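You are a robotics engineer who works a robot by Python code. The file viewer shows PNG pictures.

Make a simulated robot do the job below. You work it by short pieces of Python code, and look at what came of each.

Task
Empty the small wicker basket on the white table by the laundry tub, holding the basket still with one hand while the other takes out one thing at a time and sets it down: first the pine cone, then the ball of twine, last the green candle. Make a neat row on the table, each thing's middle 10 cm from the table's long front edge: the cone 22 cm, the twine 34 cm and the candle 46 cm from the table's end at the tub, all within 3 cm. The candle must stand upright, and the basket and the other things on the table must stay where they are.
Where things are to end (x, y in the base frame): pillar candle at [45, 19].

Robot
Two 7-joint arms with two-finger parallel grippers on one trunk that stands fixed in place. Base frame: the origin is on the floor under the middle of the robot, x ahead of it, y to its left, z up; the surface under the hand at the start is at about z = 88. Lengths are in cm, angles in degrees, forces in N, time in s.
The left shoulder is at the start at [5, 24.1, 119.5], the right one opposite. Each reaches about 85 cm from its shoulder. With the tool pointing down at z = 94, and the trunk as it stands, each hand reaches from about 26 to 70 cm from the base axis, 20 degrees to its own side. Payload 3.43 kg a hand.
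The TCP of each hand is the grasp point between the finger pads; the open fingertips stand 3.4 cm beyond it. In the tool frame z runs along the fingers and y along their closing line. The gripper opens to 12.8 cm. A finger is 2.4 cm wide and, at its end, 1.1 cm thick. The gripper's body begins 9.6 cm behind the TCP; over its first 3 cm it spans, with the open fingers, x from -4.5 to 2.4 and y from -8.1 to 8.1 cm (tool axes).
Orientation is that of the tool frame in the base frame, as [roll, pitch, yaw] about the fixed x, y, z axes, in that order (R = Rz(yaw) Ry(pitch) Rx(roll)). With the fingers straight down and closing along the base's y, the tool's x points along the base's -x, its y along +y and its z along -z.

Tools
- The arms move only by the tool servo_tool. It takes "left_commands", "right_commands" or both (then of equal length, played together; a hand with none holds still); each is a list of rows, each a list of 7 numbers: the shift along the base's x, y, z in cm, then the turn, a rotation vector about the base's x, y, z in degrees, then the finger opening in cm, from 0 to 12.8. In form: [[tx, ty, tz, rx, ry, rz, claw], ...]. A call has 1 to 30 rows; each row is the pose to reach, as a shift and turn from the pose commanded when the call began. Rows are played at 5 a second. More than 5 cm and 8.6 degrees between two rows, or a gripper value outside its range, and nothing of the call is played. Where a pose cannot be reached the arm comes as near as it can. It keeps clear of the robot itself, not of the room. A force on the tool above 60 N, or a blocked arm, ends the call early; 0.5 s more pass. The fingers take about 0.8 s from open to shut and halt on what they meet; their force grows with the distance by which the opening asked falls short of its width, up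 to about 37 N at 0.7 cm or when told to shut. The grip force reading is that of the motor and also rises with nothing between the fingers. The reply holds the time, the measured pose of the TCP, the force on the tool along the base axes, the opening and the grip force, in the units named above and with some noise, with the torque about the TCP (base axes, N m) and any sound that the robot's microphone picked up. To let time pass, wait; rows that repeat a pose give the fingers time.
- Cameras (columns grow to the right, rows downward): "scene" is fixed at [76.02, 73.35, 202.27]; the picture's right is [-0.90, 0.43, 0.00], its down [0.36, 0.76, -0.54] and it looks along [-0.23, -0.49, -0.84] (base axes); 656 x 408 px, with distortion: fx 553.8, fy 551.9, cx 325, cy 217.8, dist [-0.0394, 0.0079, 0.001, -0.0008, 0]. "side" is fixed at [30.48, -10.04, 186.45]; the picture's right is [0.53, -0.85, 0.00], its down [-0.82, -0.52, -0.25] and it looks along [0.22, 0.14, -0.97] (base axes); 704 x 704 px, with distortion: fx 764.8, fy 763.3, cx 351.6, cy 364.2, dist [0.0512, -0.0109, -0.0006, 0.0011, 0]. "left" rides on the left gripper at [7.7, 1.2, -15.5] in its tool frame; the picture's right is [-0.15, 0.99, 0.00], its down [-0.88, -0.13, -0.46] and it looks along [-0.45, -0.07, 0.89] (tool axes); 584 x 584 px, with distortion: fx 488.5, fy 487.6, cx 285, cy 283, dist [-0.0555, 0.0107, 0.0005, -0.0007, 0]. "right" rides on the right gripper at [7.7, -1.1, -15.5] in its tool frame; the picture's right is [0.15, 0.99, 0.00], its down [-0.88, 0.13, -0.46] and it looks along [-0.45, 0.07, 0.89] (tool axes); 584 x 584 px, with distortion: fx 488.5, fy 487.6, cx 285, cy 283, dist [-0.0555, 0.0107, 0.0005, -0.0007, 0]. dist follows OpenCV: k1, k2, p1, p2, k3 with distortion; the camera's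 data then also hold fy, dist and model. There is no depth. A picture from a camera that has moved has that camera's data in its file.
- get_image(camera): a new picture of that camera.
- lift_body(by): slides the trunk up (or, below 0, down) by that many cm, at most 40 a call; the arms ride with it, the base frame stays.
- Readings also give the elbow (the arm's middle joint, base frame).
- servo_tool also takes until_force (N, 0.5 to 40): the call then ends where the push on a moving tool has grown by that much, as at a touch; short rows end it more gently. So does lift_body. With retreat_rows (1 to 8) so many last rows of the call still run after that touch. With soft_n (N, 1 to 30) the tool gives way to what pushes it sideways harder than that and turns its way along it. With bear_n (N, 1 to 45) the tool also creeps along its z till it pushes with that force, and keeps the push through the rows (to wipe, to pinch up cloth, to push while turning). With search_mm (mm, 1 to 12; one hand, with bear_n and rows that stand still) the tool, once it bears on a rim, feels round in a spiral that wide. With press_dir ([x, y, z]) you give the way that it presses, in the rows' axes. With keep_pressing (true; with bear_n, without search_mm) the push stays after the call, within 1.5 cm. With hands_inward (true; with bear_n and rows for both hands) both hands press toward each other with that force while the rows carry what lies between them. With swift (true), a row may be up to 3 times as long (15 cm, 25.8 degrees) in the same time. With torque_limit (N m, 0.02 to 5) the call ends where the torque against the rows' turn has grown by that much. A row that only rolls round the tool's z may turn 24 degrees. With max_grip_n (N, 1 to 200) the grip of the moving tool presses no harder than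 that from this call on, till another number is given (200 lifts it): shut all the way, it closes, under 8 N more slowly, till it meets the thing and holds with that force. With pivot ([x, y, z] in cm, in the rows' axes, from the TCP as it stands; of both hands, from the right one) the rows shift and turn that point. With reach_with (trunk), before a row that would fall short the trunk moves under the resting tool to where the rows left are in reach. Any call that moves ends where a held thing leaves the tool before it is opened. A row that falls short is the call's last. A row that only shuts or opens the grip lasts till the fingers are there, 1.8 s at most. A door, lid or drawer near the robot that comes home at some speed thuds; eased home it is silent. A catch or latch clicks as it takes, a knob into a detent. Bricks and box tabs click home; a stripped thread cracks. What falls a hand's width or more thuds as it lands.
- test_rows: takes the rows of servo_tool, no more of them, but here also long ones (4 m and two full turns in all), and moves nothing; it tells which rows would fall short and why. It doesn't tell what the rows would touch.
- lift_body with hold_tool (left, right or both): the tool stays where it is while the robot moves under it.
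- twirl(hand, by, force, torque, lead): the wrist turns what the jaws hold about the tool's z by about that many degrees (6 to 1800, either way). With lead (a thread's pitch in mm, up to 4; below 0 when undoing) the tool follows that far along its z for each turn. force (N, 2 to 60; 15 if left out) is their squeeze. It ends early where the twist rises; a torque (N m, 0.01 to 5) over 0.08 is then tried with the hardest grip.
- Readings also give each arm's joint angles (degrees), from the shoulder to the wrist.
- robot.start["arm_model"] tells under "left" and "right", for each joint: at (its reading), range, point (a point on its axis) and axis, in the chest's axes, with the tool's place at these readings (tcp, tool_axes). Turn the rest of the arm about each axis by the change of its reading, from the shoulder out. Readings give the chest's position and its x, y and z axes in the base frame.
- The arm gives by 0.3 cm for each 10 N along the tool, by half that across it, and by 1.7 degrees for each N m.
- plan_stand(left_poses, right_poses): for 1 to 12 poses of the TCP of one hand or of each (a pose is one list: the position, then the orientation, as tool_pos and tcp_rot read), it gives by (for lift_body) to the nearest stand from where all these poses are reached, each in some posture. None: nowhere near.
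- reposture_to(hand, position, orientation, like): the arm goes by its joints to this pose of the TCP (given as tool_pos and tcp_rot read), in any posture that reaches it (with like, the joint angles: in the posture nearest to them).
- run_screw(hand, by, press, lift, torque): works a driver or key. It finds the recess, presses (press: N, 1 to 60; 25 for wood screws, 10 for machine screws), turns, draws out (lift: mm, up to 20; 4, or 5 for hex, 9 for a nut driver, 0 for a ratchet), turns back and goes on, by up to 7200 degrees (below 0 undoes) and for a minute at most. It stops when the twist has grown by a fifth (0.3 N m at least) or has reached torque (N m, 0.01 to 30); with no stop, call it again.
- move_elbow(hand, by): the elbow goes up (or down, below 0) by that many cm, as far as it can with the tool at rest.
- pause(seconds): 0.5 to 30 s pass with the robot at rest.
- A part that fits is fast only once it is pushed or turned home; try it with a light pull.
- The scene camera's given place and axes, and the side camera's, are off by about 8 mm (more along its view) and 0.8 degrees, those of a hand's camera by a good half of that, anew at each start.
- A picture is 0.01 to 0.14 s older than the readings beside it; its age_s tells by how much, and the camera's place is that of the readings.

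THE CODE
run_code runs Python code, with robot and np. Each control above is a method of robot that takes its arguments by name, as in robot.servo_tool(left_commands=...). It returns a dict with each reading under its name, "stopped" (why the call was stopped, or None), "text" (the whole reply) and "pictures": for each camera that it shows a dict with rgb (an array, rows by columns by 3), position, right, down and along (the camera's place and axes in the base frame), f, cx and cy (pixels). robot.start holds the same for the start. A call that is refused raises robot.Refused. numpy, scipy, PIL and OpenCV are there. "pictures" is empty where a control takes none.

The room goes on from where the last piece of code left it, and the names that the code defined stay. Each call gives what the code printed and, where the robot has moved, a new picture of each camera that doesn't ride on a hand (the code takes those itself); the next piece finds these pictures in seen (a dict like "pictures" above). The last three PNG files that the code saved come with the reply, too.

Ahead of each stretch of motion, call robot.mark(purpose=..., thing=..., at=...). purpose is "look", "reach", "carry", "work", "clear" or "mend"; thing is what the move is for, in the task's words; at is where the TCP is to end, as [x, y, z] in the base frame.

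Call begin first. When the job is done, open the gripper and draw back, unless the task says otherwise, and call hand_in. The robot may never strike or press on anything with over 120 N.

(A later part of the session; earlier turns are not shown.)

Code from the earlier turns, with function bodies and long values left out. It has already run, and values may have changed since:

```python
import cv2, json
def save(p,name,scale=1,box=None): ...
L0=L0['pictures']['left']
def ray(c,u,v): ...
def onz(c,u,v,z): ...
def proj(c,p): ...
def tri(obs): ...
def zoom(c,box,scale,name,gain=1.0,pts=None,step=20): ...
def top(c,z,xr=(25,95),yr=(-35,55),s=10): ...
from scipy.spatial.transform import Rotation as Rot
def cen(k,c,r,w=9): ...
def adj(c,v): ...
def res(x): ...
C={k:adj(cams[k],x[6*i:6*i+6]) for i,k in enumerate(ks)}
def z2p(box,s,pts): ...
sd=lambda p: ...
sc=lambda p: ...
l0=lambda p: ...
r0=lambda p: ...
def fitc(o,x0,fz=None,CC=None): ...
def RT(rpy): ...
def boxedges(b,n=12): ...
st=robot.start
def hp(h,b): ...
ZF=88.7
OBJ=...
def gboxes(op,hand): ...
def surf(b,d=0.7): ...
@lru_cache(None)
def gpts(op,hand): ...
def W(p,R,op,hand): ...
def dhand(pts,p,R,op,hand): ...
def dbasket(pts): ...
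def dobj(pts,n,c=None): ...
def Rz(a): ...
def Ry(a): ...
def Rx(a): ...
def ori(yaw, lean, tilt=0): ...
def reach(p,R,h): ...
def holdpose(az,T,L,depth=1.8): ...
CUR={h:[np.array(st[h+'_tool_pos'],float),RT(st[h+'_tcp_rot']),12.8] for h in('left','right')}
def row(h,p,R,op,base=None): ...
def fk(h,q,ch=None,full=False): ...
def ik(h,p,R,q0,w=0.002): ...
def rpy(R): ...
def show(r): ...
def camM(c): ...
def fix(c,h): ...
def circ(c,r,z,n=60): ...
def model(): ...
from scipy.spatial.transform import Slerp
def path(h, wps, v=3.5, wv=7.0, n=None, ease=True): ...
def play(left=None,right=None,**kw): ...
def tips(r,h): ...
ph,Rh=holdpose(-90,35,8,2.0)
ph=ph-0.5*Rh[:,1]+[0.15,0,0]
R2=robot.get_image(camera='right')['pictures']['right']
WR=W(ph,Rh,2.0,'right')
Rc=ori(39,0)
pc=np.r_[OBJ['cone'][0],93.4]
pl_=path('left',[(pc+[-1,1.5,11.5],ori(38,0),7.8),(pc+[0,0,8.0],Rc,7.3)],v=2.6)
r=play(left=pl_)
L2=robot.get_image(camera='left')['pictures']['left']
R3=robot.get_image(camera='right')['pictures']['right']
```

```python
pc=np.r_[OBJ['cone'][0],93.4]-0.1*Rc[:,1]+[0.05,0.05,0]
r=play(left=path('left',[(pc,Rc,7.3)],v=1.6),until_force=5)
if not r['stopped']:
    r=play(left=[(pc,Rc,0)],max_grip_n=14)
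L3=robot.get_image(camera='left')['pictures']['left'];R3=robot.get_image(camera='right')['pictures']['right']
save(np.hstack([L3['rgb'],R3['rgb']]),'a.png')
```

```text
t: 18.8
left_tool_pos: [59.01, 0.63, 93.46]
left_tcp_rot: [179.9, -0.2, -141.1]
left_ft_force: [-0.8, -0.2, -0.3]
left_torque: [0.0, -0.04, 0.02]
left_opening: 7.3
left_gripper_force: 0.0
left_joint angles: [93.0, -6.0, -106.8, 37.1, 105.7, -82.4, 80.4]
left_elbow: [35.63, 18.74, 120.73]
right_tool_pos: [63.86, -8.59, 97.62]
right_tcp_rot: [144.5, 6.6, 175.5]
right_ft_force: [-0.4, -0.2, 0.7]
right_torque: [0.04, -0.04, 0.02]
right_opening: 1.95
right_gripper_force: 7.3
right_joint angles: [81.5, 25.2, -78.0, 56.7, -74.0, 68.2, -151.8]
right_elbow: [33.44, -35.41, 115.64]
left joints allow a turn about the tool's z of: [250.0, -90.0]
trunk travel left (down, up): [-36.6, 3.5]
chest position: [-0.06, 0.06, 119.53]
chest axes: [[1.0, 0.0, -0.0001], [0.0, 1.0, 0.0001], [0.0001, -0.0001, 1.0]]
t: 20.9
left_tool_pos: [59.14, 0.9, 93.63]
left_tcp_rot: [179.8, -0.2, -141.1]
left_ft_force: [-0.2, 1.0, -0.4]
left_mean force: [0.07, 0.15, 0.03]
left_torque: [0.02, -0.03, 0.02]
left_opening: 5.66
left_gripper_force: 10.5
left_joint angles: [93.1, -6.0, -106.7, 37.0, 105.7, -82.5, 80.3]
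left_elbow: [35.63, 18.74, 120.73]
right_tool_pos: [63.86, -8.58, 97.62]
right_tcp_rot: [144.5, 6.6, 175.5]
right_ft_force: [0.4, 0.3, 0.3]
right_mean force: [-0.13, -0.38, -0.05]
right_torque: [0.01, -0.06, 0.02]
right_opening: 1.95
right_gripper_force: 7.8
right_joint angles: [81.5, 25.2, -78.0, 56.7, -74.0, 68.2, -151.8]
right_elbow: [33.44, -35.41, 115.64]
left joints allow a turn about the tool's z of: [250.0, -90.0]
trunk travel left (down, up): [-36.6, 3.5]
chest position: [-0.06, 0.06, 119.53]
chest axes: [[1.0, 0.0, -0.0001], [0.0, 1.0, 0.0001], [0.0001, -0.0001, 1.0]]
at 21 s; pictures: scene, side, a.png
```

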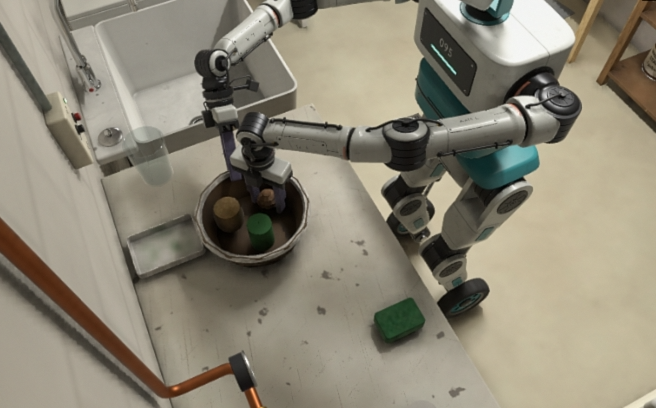

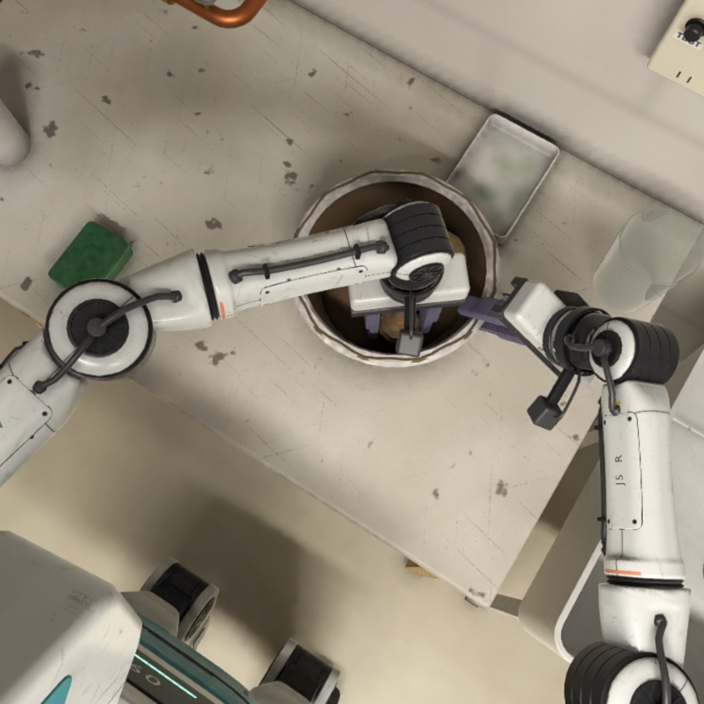

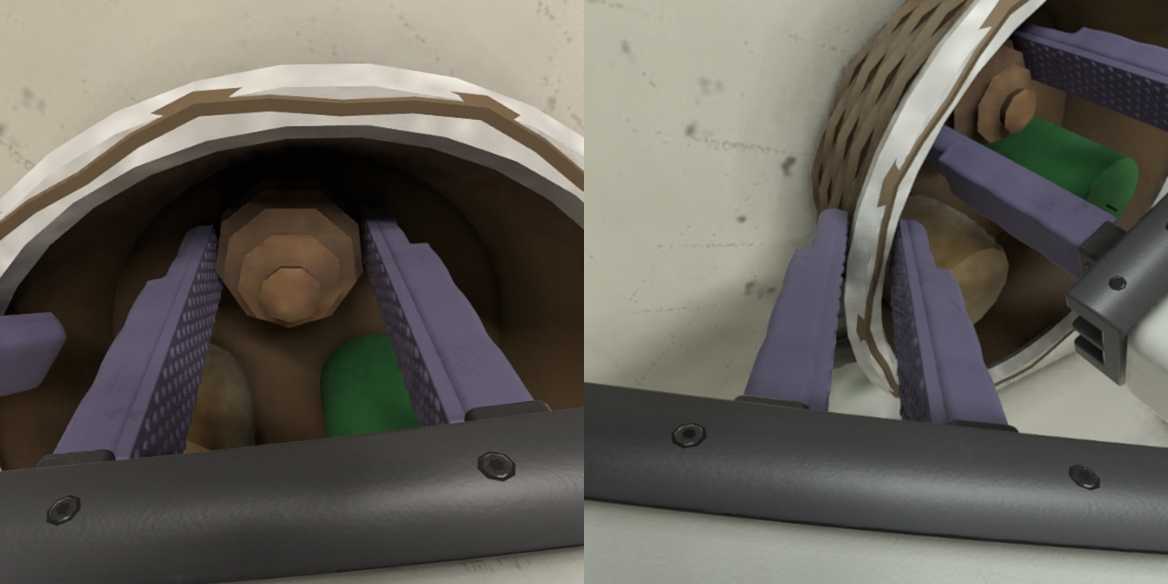

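```python
TG={'cone':np.array([44.85,-4.8]),'twine':np.array([44.85,7.2]),'candle':np.array([44.85,19.2])}
def cyl(n):
    c,rad,zt=OBJ[n];return np.vstack([circ(c,rad*k,z,30) for z,k in[(ZF,.01),(ZF,.5),(ZF,1),(ZF+2,1),(ZF+4,1),(zt,1)]])
def carry(n,pg,Rg,dyaw,lift=11.3,hover=1.0):
    c=np.r_[OBJ[n][0],ZF];Rp=Rz(dyaw)@Rg;pp=np.r_[TG[n],88.1]+Rz(dyaw)@(pg-c)
    d=pp-pg;d[2]=0
    wps=[(pg+[0,0,lift-4],Rg,0),(pg+.12*d+[0,0,lift-.6],Rz(.1*dyaw)@Rg,0),(pg+.5*d+[0,0,lift+.3],Rz(.5*dyaw)@Rg,0),(pg+.9*d+[0,0,lift-1.5],Rz(.88*dyaw)@Rg,0),(pp+[0,0,5.5],Rp,0),(pp+[0,0,hover],Rp,0)]
    pa=path('left',wps,v=2.6,wv=5);loc=(cyl(n)-pg)@Rg
    for q in pa:
        w=W(q[0],q[1],2*OBJ[n][1],'left');o=loc@q[1].T+q[0]
        print(q[0].round(1),'hand %.1f basket %.1f thing-basket %.1f thing-right %.1f'%(dhand(WR,q[0],q[1],2*OBJ[n][1],'left'),dbasket(w),dbasket(o),dhand(o,ph,Rh,2,'right')),[round(float(min(dobj(o,m),dobj(w,m))),1) for m in OBJ if m!=n])
    return pa,pp,Rp
pa,pp,Rp=carry('cone',pc,Rc,0)
print(robot.test_rows(left_commands=[row('left',*q) for q in pa])['text'])
assert min(dhand(WR,q[0],q[1],5.7,'left') for q in pa)>1.4
robot.mark(purpose='carry',thing='pine cone',at=pp.round(1).tolist())
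r=play(left=pa)
if not r['stopped']:
    r=play(left=[(pp+[0,0,dz],Rp,0) for dz in np.arange(.8,-.61,-.2)],until_force=2)
L4=robot.get_image(camera='left')['pictures']['left'];save(L4,'a.png')
```

```text
[59.1  0.7 94. ] hand 2.2 basket 1.4 thing-basket 0.4 thing-right 4.1 [3.2, 3.8]
[59.1  0.7 95.9] hand 2.2 basket 2.0 thing-basket 1.0 thing-right 4.1 [3.3, 3.8]
[59.1  0.7 98.1] hand 2.2 basket 2.5 thing-basket 1.6 thing-right 4.1 [3.3, 3.8]
[ 59.1   0.7 100.2] hand 2.3 basket 2.9 thing-basket 2.1 thing-right 4.1 [3.6, 3.8]
[ 58.7   0.5 102.4] hand 3.3 basket 3.5 thing-basket 2.1 thing-right 4.5 [4.6, 4.3]
[5.750e+01 1.000e-01 1.041e+02] hand 3.9 basket 4.1 thing-basket 2.6 thing-right 5.6 [6.6, 5.9]
[ 55.8  -0.6 104.6] hand 3.9 basket 4.1 thing-basket 2.8 thing-right 6.5 [8.3, 7.6]
[ 53.6  -1.5 104.9] hand 4.5 basket 4.4 thing-basket 3.1 thing-right 7.2 [10.4, 9.6]
[ 51.5  -2.3 105. ] hand 5.2 basket 4.5 thing-basket 3.2 thing-right 8.2 [12.5, 11.6]
[ 49.3  -3.2 104.6] hand 5.8 basket 4.9 thing-basket 3.1 thing-right 9.7 [14.5, 13.7]
[ 47.2  -3.9 103.8] hand 6.9 basket 5.6 thing-basket 3.8 thing-right 10.0 [16.4, 15.6]
[ 46.1  -4.4 102.8] hand 6.4 basket 6.0 thing-basket 4.4 thing-right 10.5 [17.4, 16.7]
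[ 45.3  -4.7 100.7] hand 5.8 basket 6.1 thing-basket 4.9 thing-right 11.5 [18.0, 17.4]
[45.  -4.8 98.4] hand 5.6 basket 6.4 thing-basket 5.3 thing-right 13.0 [18.4, 17.8]
[45.  -4.8 96.2] hand 5.6 basket 6.4 thing-basket 5.3 thing-right 14.5 [18.4, 17.8]
[45.  -4.8 94.4] hand 5.6 basket 6.3 thing-basket 5.3 thing-right 15.3 [18.0, 17.6]
[45.  -4.8 93.8] hand 5.6 basket 6.3 thing-basket 5.3 thing-right 15.4 [17.7, 17.4]
every row is in reach
t: 24.7
left_tool_pos: [45.17, -4.85, 93.89]
left_tcp_rot: [-179.9, 0.1, -140.9]
left_ft_force: [0.1, -0.2, 0.4]
left_torque: [0.01, 0.01, 0.0]
left_opening: 5.66
left_gripper_force: 10.7
left_joint angles: [101.5, 0.9, -108.7, 79.8, 105.0, -74.2, 113.8]
left_elbow: [35.42, 22.53, 125.0]
right_tool_pos: [63.87, -8.58, 97.62]
right_tcp_rot: [144.5, 6.6, 175.5]
right_ft_force: [-0.4, 0.1, -0.3]
right_torque: [0.0, 0.0, 0.02]
right_opening: 1.95
right_gripper_force: 7.3
right_joint angles: [81.5, 25.1, -78.0, 56.7, -74.0, 68.2, -151.8]
right_elbow: [33.44, -35.41, 115.64]
left joints allow a turn about the tool's z of: [280.0, -60.0]
trunk travel left (down, up): [-36.6, 3.5]
chest position: [-0.06, 0.07, 119.52]
chest axes: [[1.0, 0.0, -0.0002], [0.0, 1.0, 0.0], [0.0002, 0.0, 1.0]]
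t: 26.8
left_tool_pos: [44.87, -4.76, 92.16]
left_tcp_rot: [-179.9, 0.0, -140.9]
left_ft_force: [0.7, -0.1, 0.8]
left_torque: [-0.02, 0.0, 0.02]
left_opening: 5.58
left_gripper_force: 11.5
left_joint angles: [99.7, 0.7, -109.6, 79.7, 103.7, -72.9, 114.2]
left_elbow: [35.82, 22.55, 123.86]
right_tool_pos: [63.86, -8.58, 97.62]
right_tcp_rot: [144.5, 6.6, 175.5]
right_ft_force: [-0.2, -0.3, 0.1]
right_torque: [0.06, -0.05, -0.01]
right_opening: 1.95
right_gripper_force: 7.6
right_joint angles: [81.5, 25.2, -78.0, 56.7, -74.1, 68.2, -151.7]
right_elbow: [33.44, -35.41, 115.64]
left joints allow a turn about the tool's z of: [280.0, -60.0]
trunk travel left (down, up): [-36.6, 3.5]
chest position: [-0.06, 0.07, 119.52]
chest axes: [[1.0, 0.0, -0.0001], [0.0, 1.0, 0.0], [0.0001, 0.0, 1.0]]
at 27 s; pictures: scene, side, a.png
```

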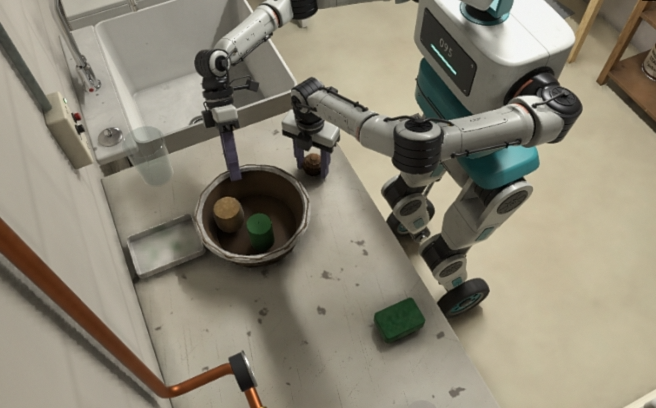

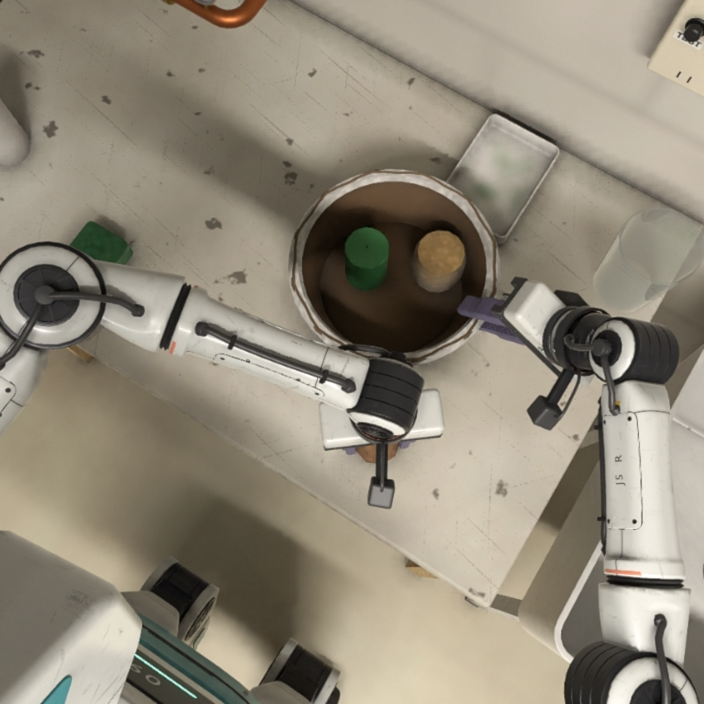

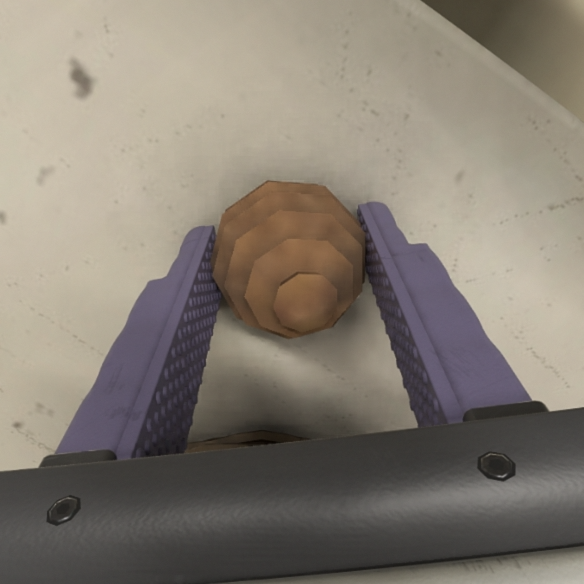

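```python
C['L4']=fix(L4,'left');C['L3']=fix(L3,'left')
zoom(seen['scene'],(285,135,345,195),12,'a.png',1.6,step=10,pts=proj(C['SC'],np.vstack([circ(TG['cone'],1.5,88.1,20),circ(TG['cone'],1,94.2,12)])))
save(np.hstack([cv2.resize(np.array(q['rgb'])[160:360,190:390],None,fx=3,fy=3,interpolation=cv2.INTER_CUBIC) for q in(L3,L4)]),'b.png')
print(onz(C['L4'],306,303,94.2),onz(C['L4'],290,259,90.9),onz(C['L3'],291,295,94.8),onz(C['L3'],290,254,91.5))
```

```text
[44.46899805 -4.34326993 94.2       ] [44.6935598  -4.75252007 90.9       ] [59.11423403  0.95770639 94.8       ] [59.07661319  0.94898032 91.5       ]
at 27 s; pictures: a.png, b.png
```

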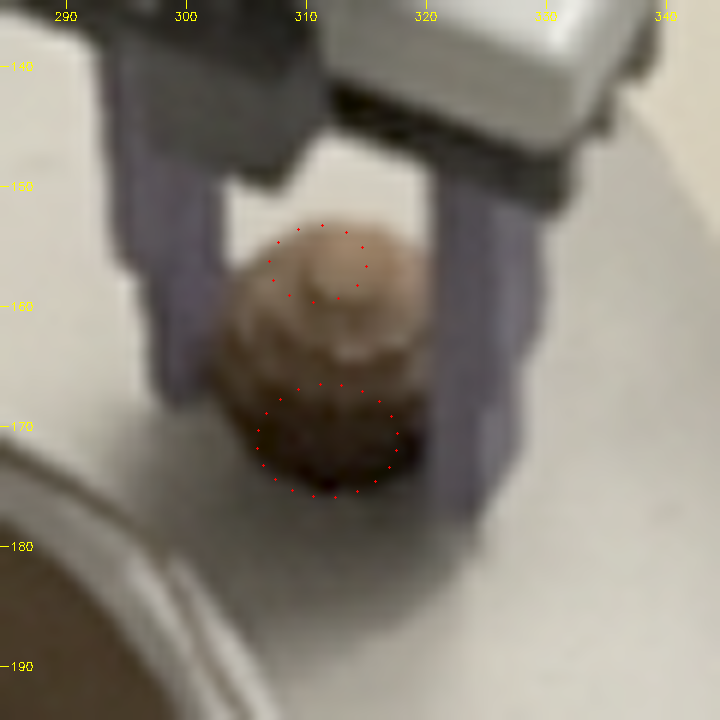

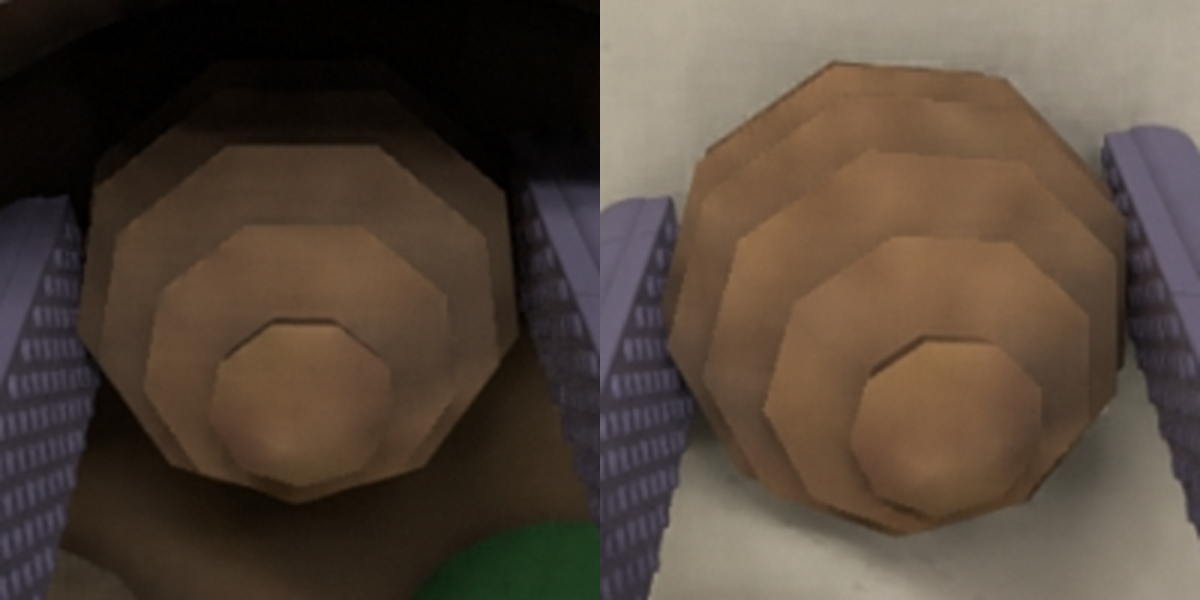

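```python
p0=CUR['left'][0].copy()
robot.mark(purpose='clear',thing='pine cone',at=(p0+[0,0,9]).round(1).tolist())
r=play(left=[(p0,Rp,o) for o in(5.9,6.3,6.8,7.5,8.2)])
L5=robot.get_image(camera='left')['pictures']['left'];save(L5,'a.png')
```

```text
t: 28.2
left_tool_pos: [45.05, -4.92, 92.08]
left_tcp_rot: [-179.9, 0.0, -140.9]
left_ft_force: [0.2, 0.1, 0.9]
left_mean force: [0.06, 0.02, -0.06]
left_torque: [-0.02, 0.0, 0.0]
left_opening: 8.21
left_gripper_force: 0.1
left_joint angles: [99.7, 0.7, -109.5, 79.5, 103.7, -72.9, 114.0]
left_elbow: [35.82, 22.55, 123.86]
right_tool_pos: [63.87, -8.58, 97.62]
right_tcp_rot: [144.5, 6.6, 175.5]
right_ft_force: [-0.5, -0.1, -0.1]
right_mean force: [0.07, -0.42, 0.04]
right_torque: [0.03, -0.03, 0.04]
right_opening: 1.95
right_gripper_force: 7.3
right_joint angles: [81.5, 25.2, -78.0, 56.7, -74.1, 68.2, -151.7]
right_elbow: [33.44, -35.41, 115.64]
left joints allow a turn about the tool's z of: [280.0, -60.0]
trunk travel left (down, up): [-36.6, 3.5]
chest position: [-0.06, 0.07, 119.52]
chest axes: [[1.0, 0.0, -0.0001], [0.0, 1.0, 0.0], [0.0001, 0.0, 1.0]]
at 28 s; pictures: scene, side, a.png
```

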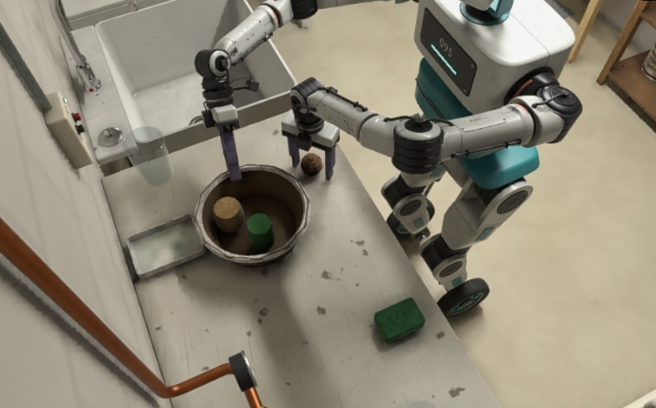

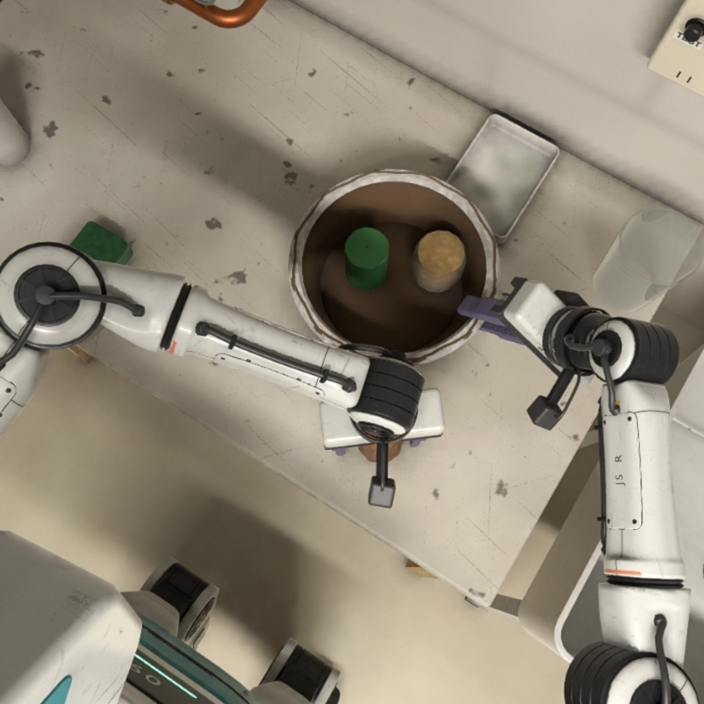

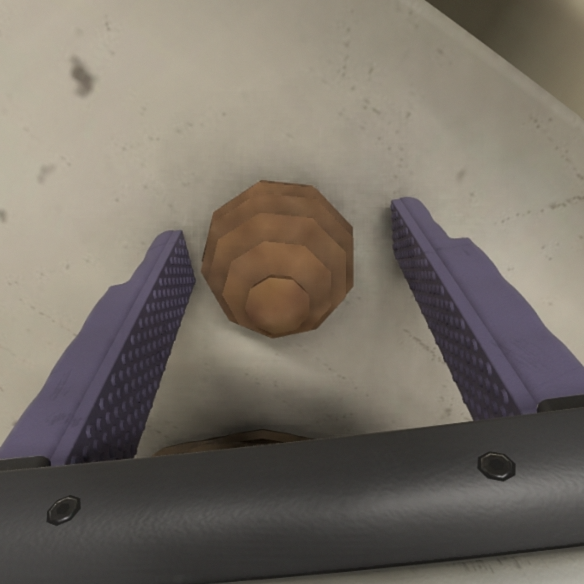

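```python
C['L5']=fix(L5,'left');cp=onz(C['L5'],277,306,94.2);print('cone',cp)
OBJ['cone']=(cp[:2],2.85,94.3)
Rt=ori(-39,27);pt=np.r_[OBJ['twine'][0],92.5]-1.7*Rt[:,2]
pre=pt-7.5*Rt[:,2];print(pt,pre)
S=Slerp([0,1],Rot.from_matrix([Rp,Rt]))
pa=path('left',[(p0+[0,0,6.5],Rp,8.3),(np.array([48,-2.3,103]),S(.14).as_matrix(),8.3),(np.array([58,2.5,104.6]),S(.65).as_matrix(),8.3),(pre+[-1.2,.4,1.8],S(.96).as_matrix(),8.3),(pre,Rt,8.3)],v=2.8,wv=6.5)
for q in pa+[(pt-d*Rt[:,2],Rt,8.3) for d in(6,4,2,0)]:
    w=W(*q,'left');print(q[0].round(1),round(dhand(WR,*q,'left'),1),round(dbasket(w),1),[round(float(dobj(w,o)),1) for o in OBJ])
print(len(pa),robot.test_rows(left_commands=[row('left',*q) for q in pa])['text'])
```

```text
cone [45.13178747 -4.98725718 94.2       ]
[68.2502113   1.23569931 94.01471109] [ 65.60408467   3.37849041 100.69726002]
[45.  -4.8 92.9] 5.7 6.3 [1.0, 17.3, 17.1]
[45.  -4.8 95.1] 5.6 6.3 [1.0, 18.0, 17.9]
[45.  -4.8 97.4] 5.6 6.4 [1.1, 18.2, 19.0]
[45.1 -4.7 99.5] 5.7 6.3 [2.1, 18.1, 19.4]
[ 46.3  -3.6 101.6] 6.8 5.3 [4.1, 17.1, 17.7]
[ 47.9  -2.4 103. ] 7.8 4.5 [5.5, 15.8, 15.6]
[ 49.2  -1.5 103.4] 7.6 3.7 [6.2, 14.9, 13.7]
[ 50.5  -0.8 103.7] 7.6 3.2 [6.9, 14.0, 11.9]
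[ 51.8  -0.  104. ] 7.1 3.2 [7.7, 13.1, 10.0]
[ 53.1   0.6 104.2] 6.6 3.2 [8.5, 12.2, 8.3]
[ 54.5   1.2 104.4] 6.3 3.8 [9.4, 11.4, 6.8]
[ 55.8   1.8 104.5] 6.1 4.3 [10.2, 10.2, 5.6]
[ 57.2   2.3 104.6] 5.6 4.5 [11.0, 9.1, 4.8]
[ 58.5   2.7 104.6] 5.3 4.7 [11.8, 8.2, 4.2]
[ 60.    3.  104.4] 5.1 5.0 [12.6, 7.3, 3.8]
[ 61.4   3.4 104. ] 5.0 5.4 [13.3, 6.4, 3.4]
[ 62.8   3.7 103.4] 5.0 5.7 [14.1, 5.6, 2.9]
[ 64.2   3.8 102.6] 4.7 5.9 [14.8, 4.7, 2.4]
[ 65.2   3.5 101.3] 3.8 5.0 [15.2, 3.3, 2.3]
[ 65.6   3.4 100.7] 3.3 4.6 [15.2, 2.7, 2.5]
[66.1  2.9 99.4] 2.3 3.8 [14.9, 1.5, 2.5]
[66.8  2.4 97.6] 1.9 2.9 [14.8, 0.8, 2.5]
[67.5  1.8 95.8] 1.9 1.7 [14.5, 0.8, 2.4]
[68.3  1.2 94. ] 1.5 0.5 [13.8, 0.8, 2.4]
20 every row is in reach
at 28 s; pictures: scene, side
```

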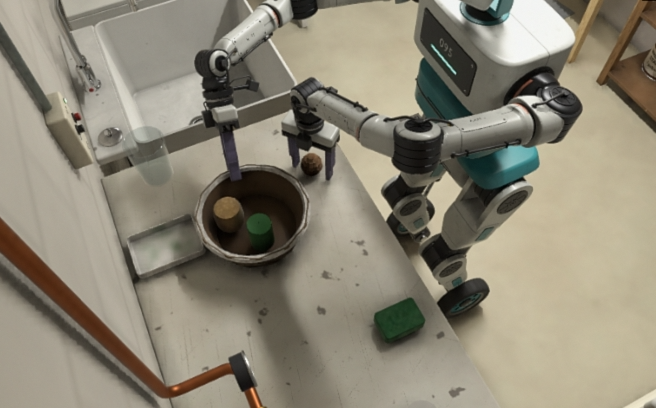

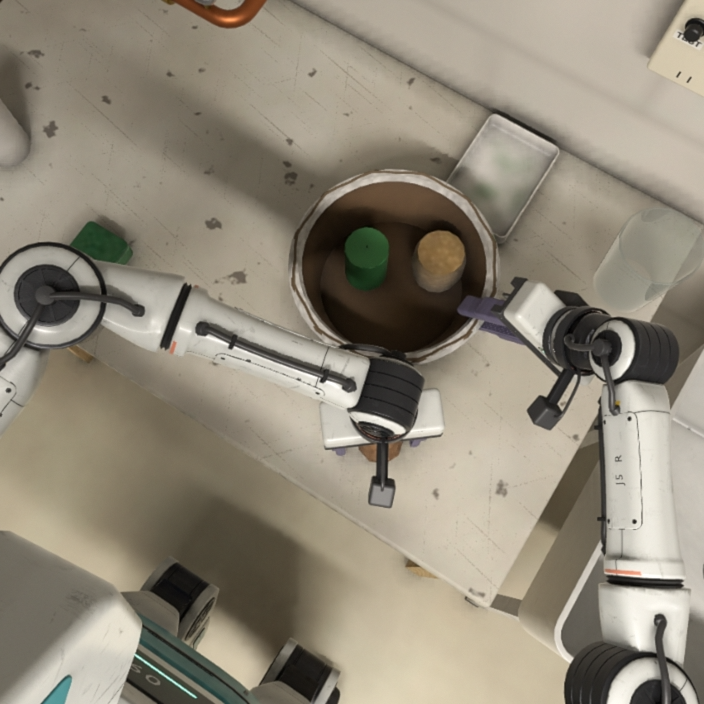

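```python
robot.mark(purpose='reach',thing='ball of twine',at=pt.round(1).tolist())
r=play(left=pa)
L6=robot.get_image(camera='left')['pictures']['left'];C['L6']=fix(L6,'left')
zoom(L6,(0,40,584,480),2,'a.png',1.5,pts=proj(C['L6'],np.vstack([model(),circ(OBJ['twine'][0],3.4,92.1),tips(r,'left')])))
```

```text
t: 32.7
left_tool_pos: [65.68, 3.34, 100.69]
left_tcp_rot: [-180.0, 26.9, 141.2]
left_ft_force: [-0.3, 0.0, 0.6]
left_torque: [0.02, 0.02, -0.01]
left_opening: 8.21
left_gripper_force: 0.1
left_joint angles: [96.7, 15.5, -98.0, 62.7, 94.7, -60.9, 8.9]
left_elbow: [35.05, 30.39, 122.65]
right_tool_pos: [63.87, -8.58, 97.62]
right_tcp_rot: [144.5, 6.6, 175.5]
right_ft_force: [0.2, 0.6, 0.4]
right_torque: [-0.01, -0.02, 0.05]
right_opening: 1.95
right_gripper_force: 7.2
right_joint angles: [81.6, 25.1, -78.0, 56.6, -74.0, 68.3, -151.7]
right_elbow: [33.68, -35.71, 115.77]
left joints allow a turn about the tool's z of: [180.0, -160.0]
trunk travel left (down, up): [-36.6, 3.5]
chest position: [-0.06, 0.07, 119.46]
chest axes: [[1.0, 0.0, -0.0001], [0.0, 1.0, 0.0], [0.0001, 0.0, 1.0]]
at 33 s; pictures: scene, side, a.png
```

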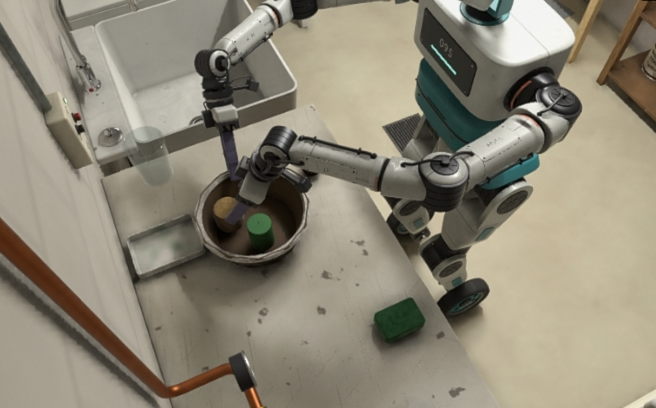

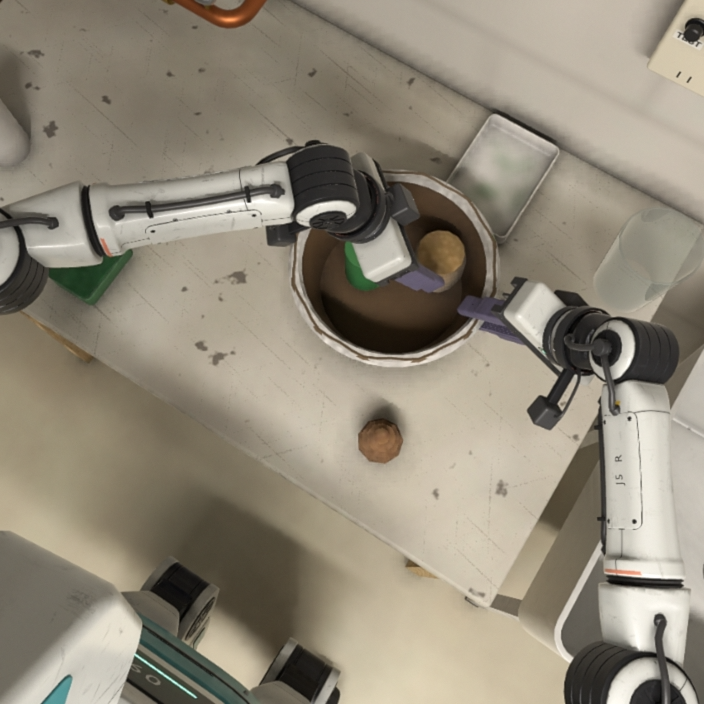

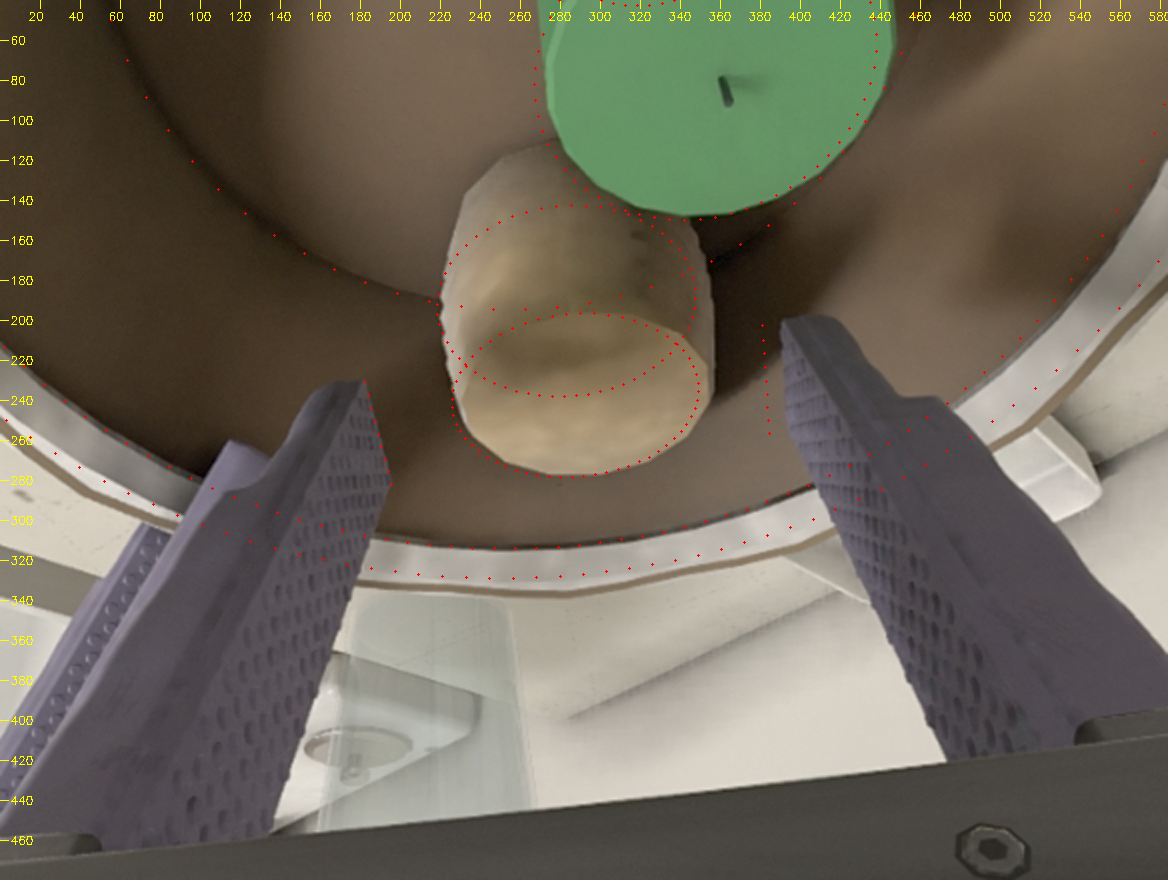

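```python
r=play(left=path('left',[(pt,Rt,8.3)],v=1.6),until_force=4)
if not r['stopped']:
    r=play(left=[(pt,Rt,0)],max_grip_n=18)
L7=robot.get_image(camera='left')['pictures']['left'];R3=robot.get_image(camera='right')['pictures']['right']
save(np.hstack([L7['rgb'],R3['rgb']]),'a.png')
```

```text
t: 36.1
left_tool_pos: [68.17, 1.3, 93.96]
left_tcp_rot: [-179.9, 26.8, 140.9]
left_ft_force: [0.1, 0.8, 0.5]
left_torque: [-0.02, -0.01, -0.02]
left_opening: 8.21
left_gripper_force: 0.1
left_joint angles: [89.0, 6.8, -98.7, 47.6, 94.6, -56.0, 1.6]
left_elbow: [36.1, 25.8, 118.82]
right_tool_pos: [63.87, -8.57, 97.61]
right_tcp_rot: [144.5, 6.6, 175.5]
right_ft_force: [0.8, -0.4, -0.8]
right_torque: [0.05, 0.0, 0.04]
right_opening: 1.95
right_gripper_force: 7.1
right_joint angles: [81.5, 25.1, -78.0, 56.7, -74.1, 68.2, -151.7]
right_elbow: [33.68, -35.71, 115.77]
left joints allow a turn about the tool's z of: [170.0, -170.0]
trunk travel left (down, up): [-36.6, 3.5]
chest position: [-0.05, 0.06, 119.49]
chest axes: [[1.0, 0.0, -0.0002], [0.0, 1.0, 0.0001], [0.0002, -0.0001, 1.0]]
t: 38.1
left_tool_pos: [68.27, 1.11, 94.04]
left_tcp_rot: [-180.0, 27.0, 141.3]
left_ft_force: [-0.1, -0.1, -0.4]
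left_mean force: [0.03, 0.05, 0.38]
left_torque: [0.03, 0.02, 0.02]
left_opening: 5.83
left_gripper_force: 11.8
left_joint angles: [89.0, 6.8, -98.8, 47.9, 94.2, -55.8, 2.4]
left_elbow: [36.1, 25.8, 118.82]
right_tool_pos: [63.87, -8.57, 97.63]
right_tcp_rot: [144.6, 6.6, 175.4]
right_ft_force: [-0.8, 0.2, -0.5]
right_mean force: [-0.09, -0.02, -0.03]
right_torque: [-0.03, -0.06, 0.06]
right_opening: 1.95
right_gripper_force: 7.3
right_joint angles: [81.6, 25.1, -78.0, 56.7, -74.1, 68.3, -151.7]
right_elbow: [33.67, -35.67, 115.79]
left joints allow a turn about the tool's z of: [170.0, -170.0]
trunk travel left (down, up): [-36.6, 3.5]
chest position: [-0.05, 0.06, 119.49]
chest axes: [[1.0, 0.0, -0.0002], [0.0, 1.0, 0.0001], [0.0002, -0.0001, 1.0]]
at 38 s; pictures: scene, side, a.png
```

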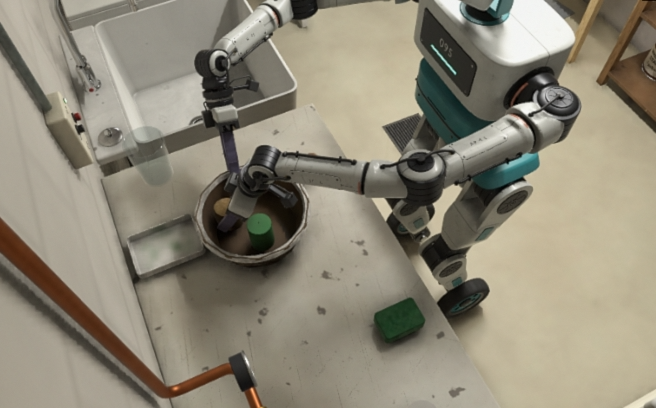

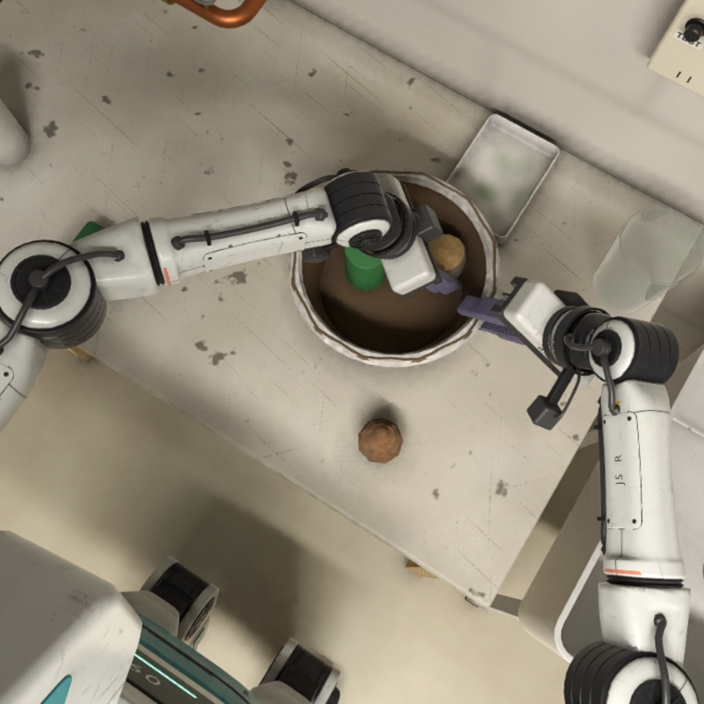

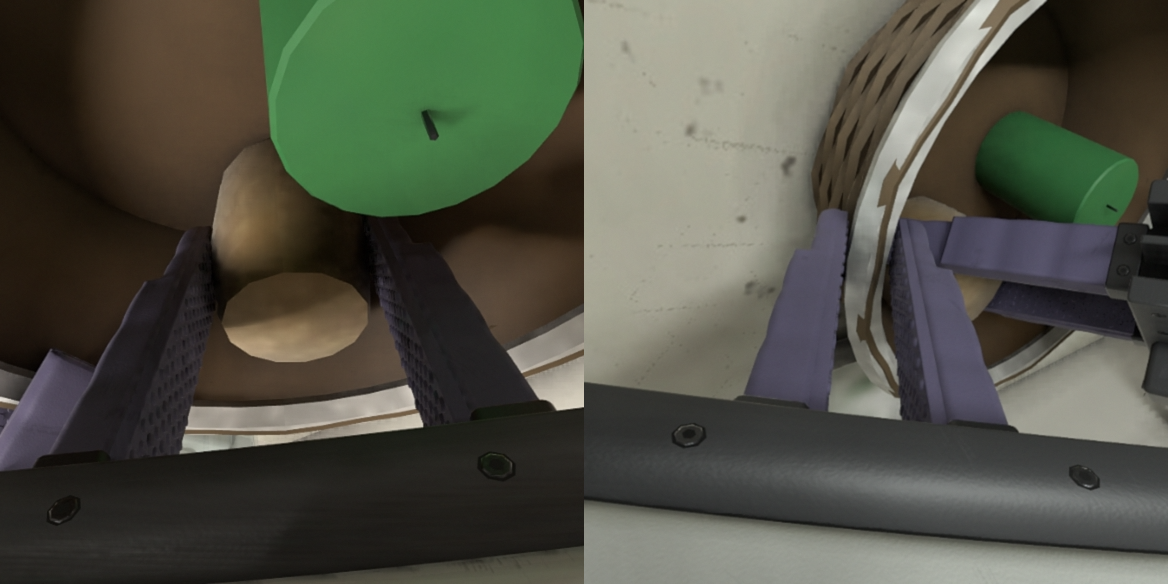

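```python
C['L7']=fix(L7,'left');C['R3']=fix(R3,'right')
tm=np.vstack([circ(OBJ['twine'][0],3.4,92.1),circ(OBJ['twine'][0],3.0,95.35),circ(OBJ['twine'][0],3.0,88.75)])
zoom(L7,(130,110,470,400),3,'a.png',1.9,pts=proj(C['L7'],np.vstack([tm,tips(r,'left')])))
zoom(R3,(280,170,500,350),4,'b.png',1.9,pts=proj(C['R3'],tm))
zoom(seen['side'],(390,210,500,320),8,'c.png',1.6,pts=proj(C['SD'],tm),step=10)
```

```text
at 38 s; pictures: a.png, b.png, c.png
```

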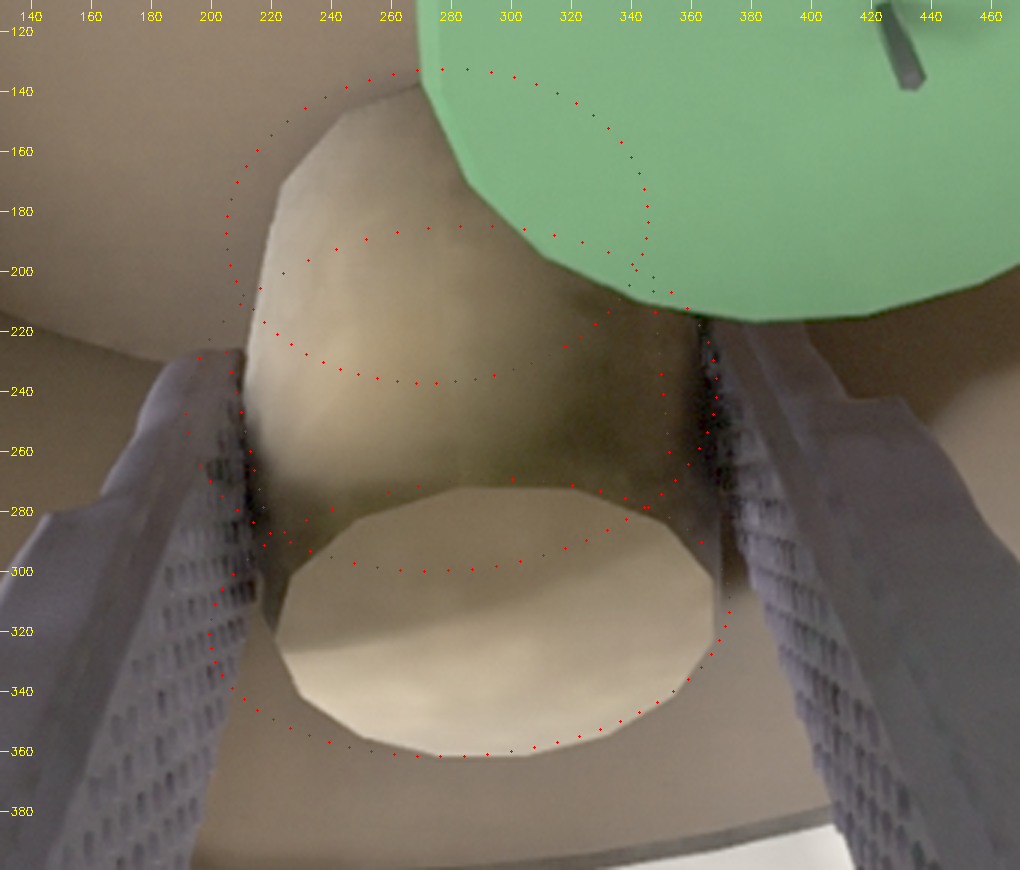

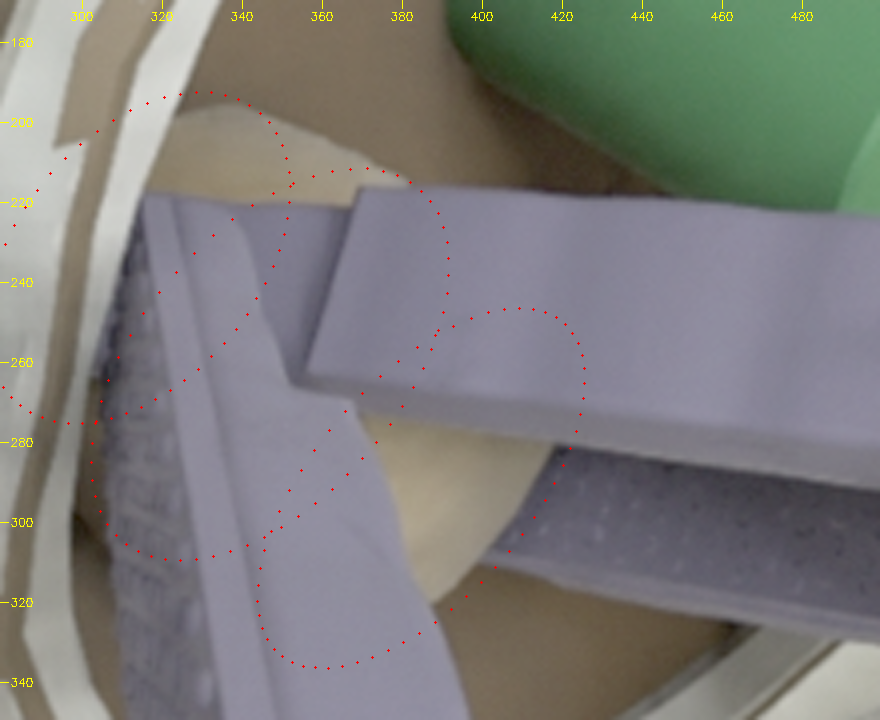

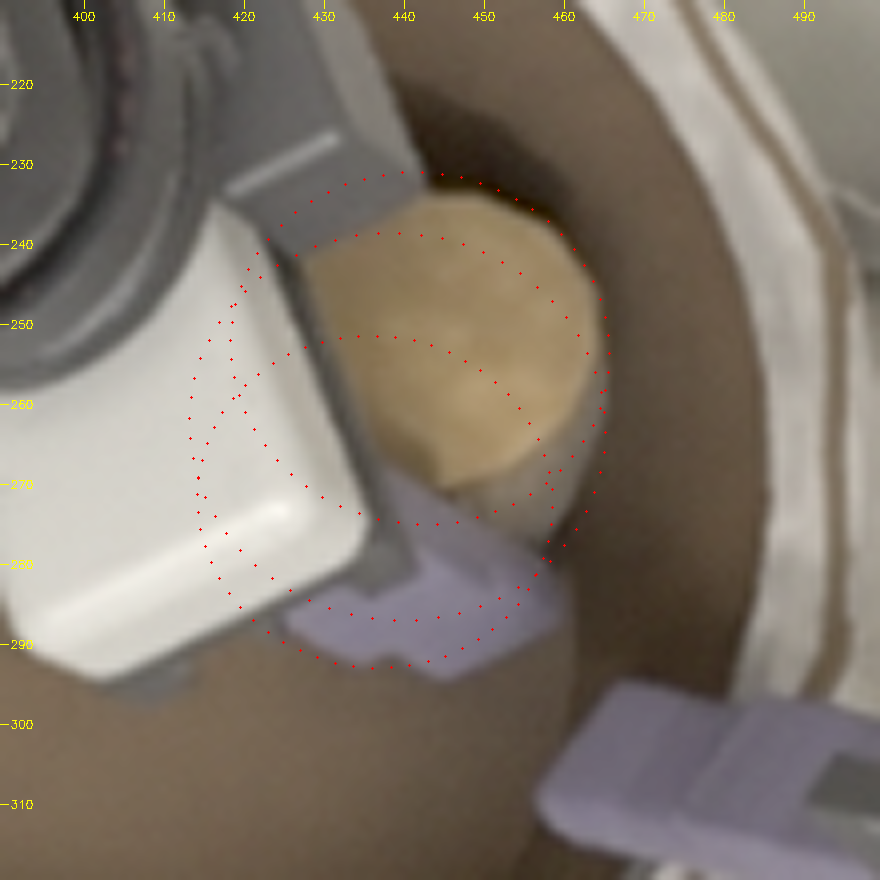

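```python
pa,pp,Rp=carry('twine',pt,Rt,0,hover=.8)
t=robot.test_rows(left_commands=[row('left',*q) for q in pa])['text'];print(t)
assert t.startswith('every') and min(dhand(WR,q[0],q[1],5.9,'left') for q in pa)>1.4
robot.mark(purpose='carry',thing='ball of twine',at=pp.round(1).tolist())
r=play(left=pa)
if not r['stopped']:
    r=play(left=[(pp+[0,0,dz],Rp,0) for dz in (.55,.3,.1,-.1,-.2)],until_force=2)
L8=robot.get_image(camera='left')['pictures']['left'];C['L8']=fix(L8,'left')
zoom(L8,(0,40,584,480),2,'a.png',1.2,pts=proj(C['L8'],np.vstack([circ(TG['twine'],3.0,94.75),circ(TG['twine'],3.0,88.1)])))
```

```text
[68.3  1.2 94.7] hand 2.3 basket 1.1 thing-basket -0.1 thing-right 3.2 [14.2, 2.6]
[68.3  1.2 96.6] hand 2.1 basket 1.6 thing-basket 0.4 thing-right 3.3 [15.4, 3.3]
[68.3  1.2 98.8] hand 2.0 basket 2.0 thing-basket 1.0 thing-right 3.3 [16.8, 3.3]
[ 68.3   1.2 100.8] hand 2.5 basket 2.7 thing-basket 1.6 thing-right 3.3 [17.6, 3.3]
[ 67.7   1.4 102.8] hand 3.6 basket 4.3 thing-basket 2.4 thing-right 3.4 [17.9, 3.0]
[ 66.    1.8 104.4] hand 4.4 basket 6.2 thing-basket 4.5 thing-right 4.2 [16.8, 3.0]
[ 64.2   2.3 105. ] hand 4.9 basket 6.8 thing-basket 5.8 thing-right 4.8 [15.6, 3.1]
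[ 62.2   2.9 105.3] hand 5.5 basket 6.7 thing-basket 6.4 thing-right 5.4 [14.1, 3.3]
[ 60.    3.4 105.5] hand 6.8 basket 6.2 thing-basket 5.6 thing-right 6.2 [12.6, 3.5]
[ 57.8   4.  105.6] hand 8.5 basket 5.5 thing-basket 4.3 thing-right 7.5 [11.3, 3.8]
[ 55.7   4.6 105.6] hand 10.4 basket 5.0 thing-basket 3.4 thing-right 9.0 [10.1, 4.5]
[ 53.4   5.2 105.5] hand 12.4 basket 4.8 thing-basket 3.0 thing-right 10.6 [9.1, 5.7]
[ 51.1   5.8 105.1] hand 14.5 basket 4.7 thing-basket 2.7 thing-right 12.5 [8.2, 7.2]
[ 49.    6.4 104.7] hand 16.5 basket 4.0 thing-basket 2.3 thing-right 14.3 [7.5, 8.8]
[ 47.2   6.9 104.1] hand 18.2 basket 3.9 thing-basket 1.7 thing-right 15.8 [7.1, 10.3]
[ 45.9   7.3 103.1] hand 19.1 basket 3.7 thing-basket 1.5 thing-right 17.0 [6.6, 11.1]
[ 44.7   7.6 101. ] hand 19.7 basket 2.7 thing-basket 2.2 thing-right 18.0 [6.0, 11.7]
[44.3  7.7 98.8] hand 19.9 basket 2.3 thing-basket 2.7 thing-right 18.5 [5.3, 12.0]
[44.3  7.7 96.7] hand 20.0 basket 2.9 thing-basket 2.7 thing-right 18.5 [4.9, 12.0]
[44.3  7.7 94.8] hand 20.3 basket 3.7 thing-basket 2.6 thing-right 18.5 [4.9, 12.0]
[44.3  7.7 94.2] hand 20.4 basket 3.9 thing-basket 2.7 thing-right 18.5 [4.9, 12.0]
every row is in reach
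t: 42.7
left_tool_pos: [44.28, 7.69, 94.06]
left_tcp_rot: [-179.7, 26.9, 141.1]
left_ft_force: [0.1, 0.5, -0.9]
left_torque: [0.03, 0.03, -0.03]
left_opening: 5.5
left_gripper_force: 16.2
left_joint angles: [100.1, 40.4, -109.7, 122.8, 68.2, -56.0, 51.2]
left_elbow: [29.46, 42.94, 122.77]
right_tool_pos: [63.87, -8.57, 97.63]
right_tcp_rot: [144.6, 6.6, 175.4]
right_ft_force: [-0.3, -0.6, 0.0]
right_torque: [-0.01, -0.02, 0.06]
right_opening: 1.95
right_gripper_force: 7.2
right_joint angles: [81.7, 25.1, -78.0, 56.7, -74.0, 68.4, -151.6]
right_elbow: [33.66, -35.31, 115.7]
left joints allow a turn about the tool's z of: [240.0, -130.0]
trunk travel left (down, up): [-36.6, 3.5]
chest position: [0.07, 0.04, 119.43]
chest axes: [[1.0, 0.0, -0.0002], [0.0, 1.0, 0.0], [0.0002, 0.0, 1.0]]
t: 44.2
left_tool_pos: [44.41, 7.69, 93.6]
left_tcp_rot: [-179.8, 26.9, 141.1]
left_ft_force: [0.1, 0.3, 0.2]
left_torque: [0.04, 0.0, 0.06]
left_opening: 5.48
left_gripper_force: 16.8
left_joint angles: [99.2, 40.2, -110.0, 122.4, 67.0, -55.6, 51.5]
left_elbow: [29.8, 42.66, 122.58]
right_tool_pos: [63.86, -8.58, 97.61]
right_tcp_rot: [144.5, 6.7, 175.2]
right_ft_force: [-0.3, -0.2, -0.7]
right_torque: [0.0, -0.01, 0.02]
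right_opening: 1.95
right_gripper_force: 7.6
right_joint angles: [81.6, 25.2, -77.9, 56.7, -74.0, 68.3, -151.7]
right_elbow: [33.47, -35.41, 115.6]
left joints allow a turn about the tool's z of: [240.0, -130.0]
trunk travel left (down, up): [-36.5, 3.6]
chest position: [0.05, 0.03, 119.43]
chest axes: [[1.0, 0.0, -0.0001], [0.0, 1.0, 0.0001], [0.0001, -0.0001, 1.0]]
stopped in row 5 (left hand): the force on the tool changed by as much as was asked; the commanded pose now lies on the row's line, as far along as the tool got
at 44 s; pictures: scene, side, a.png
```

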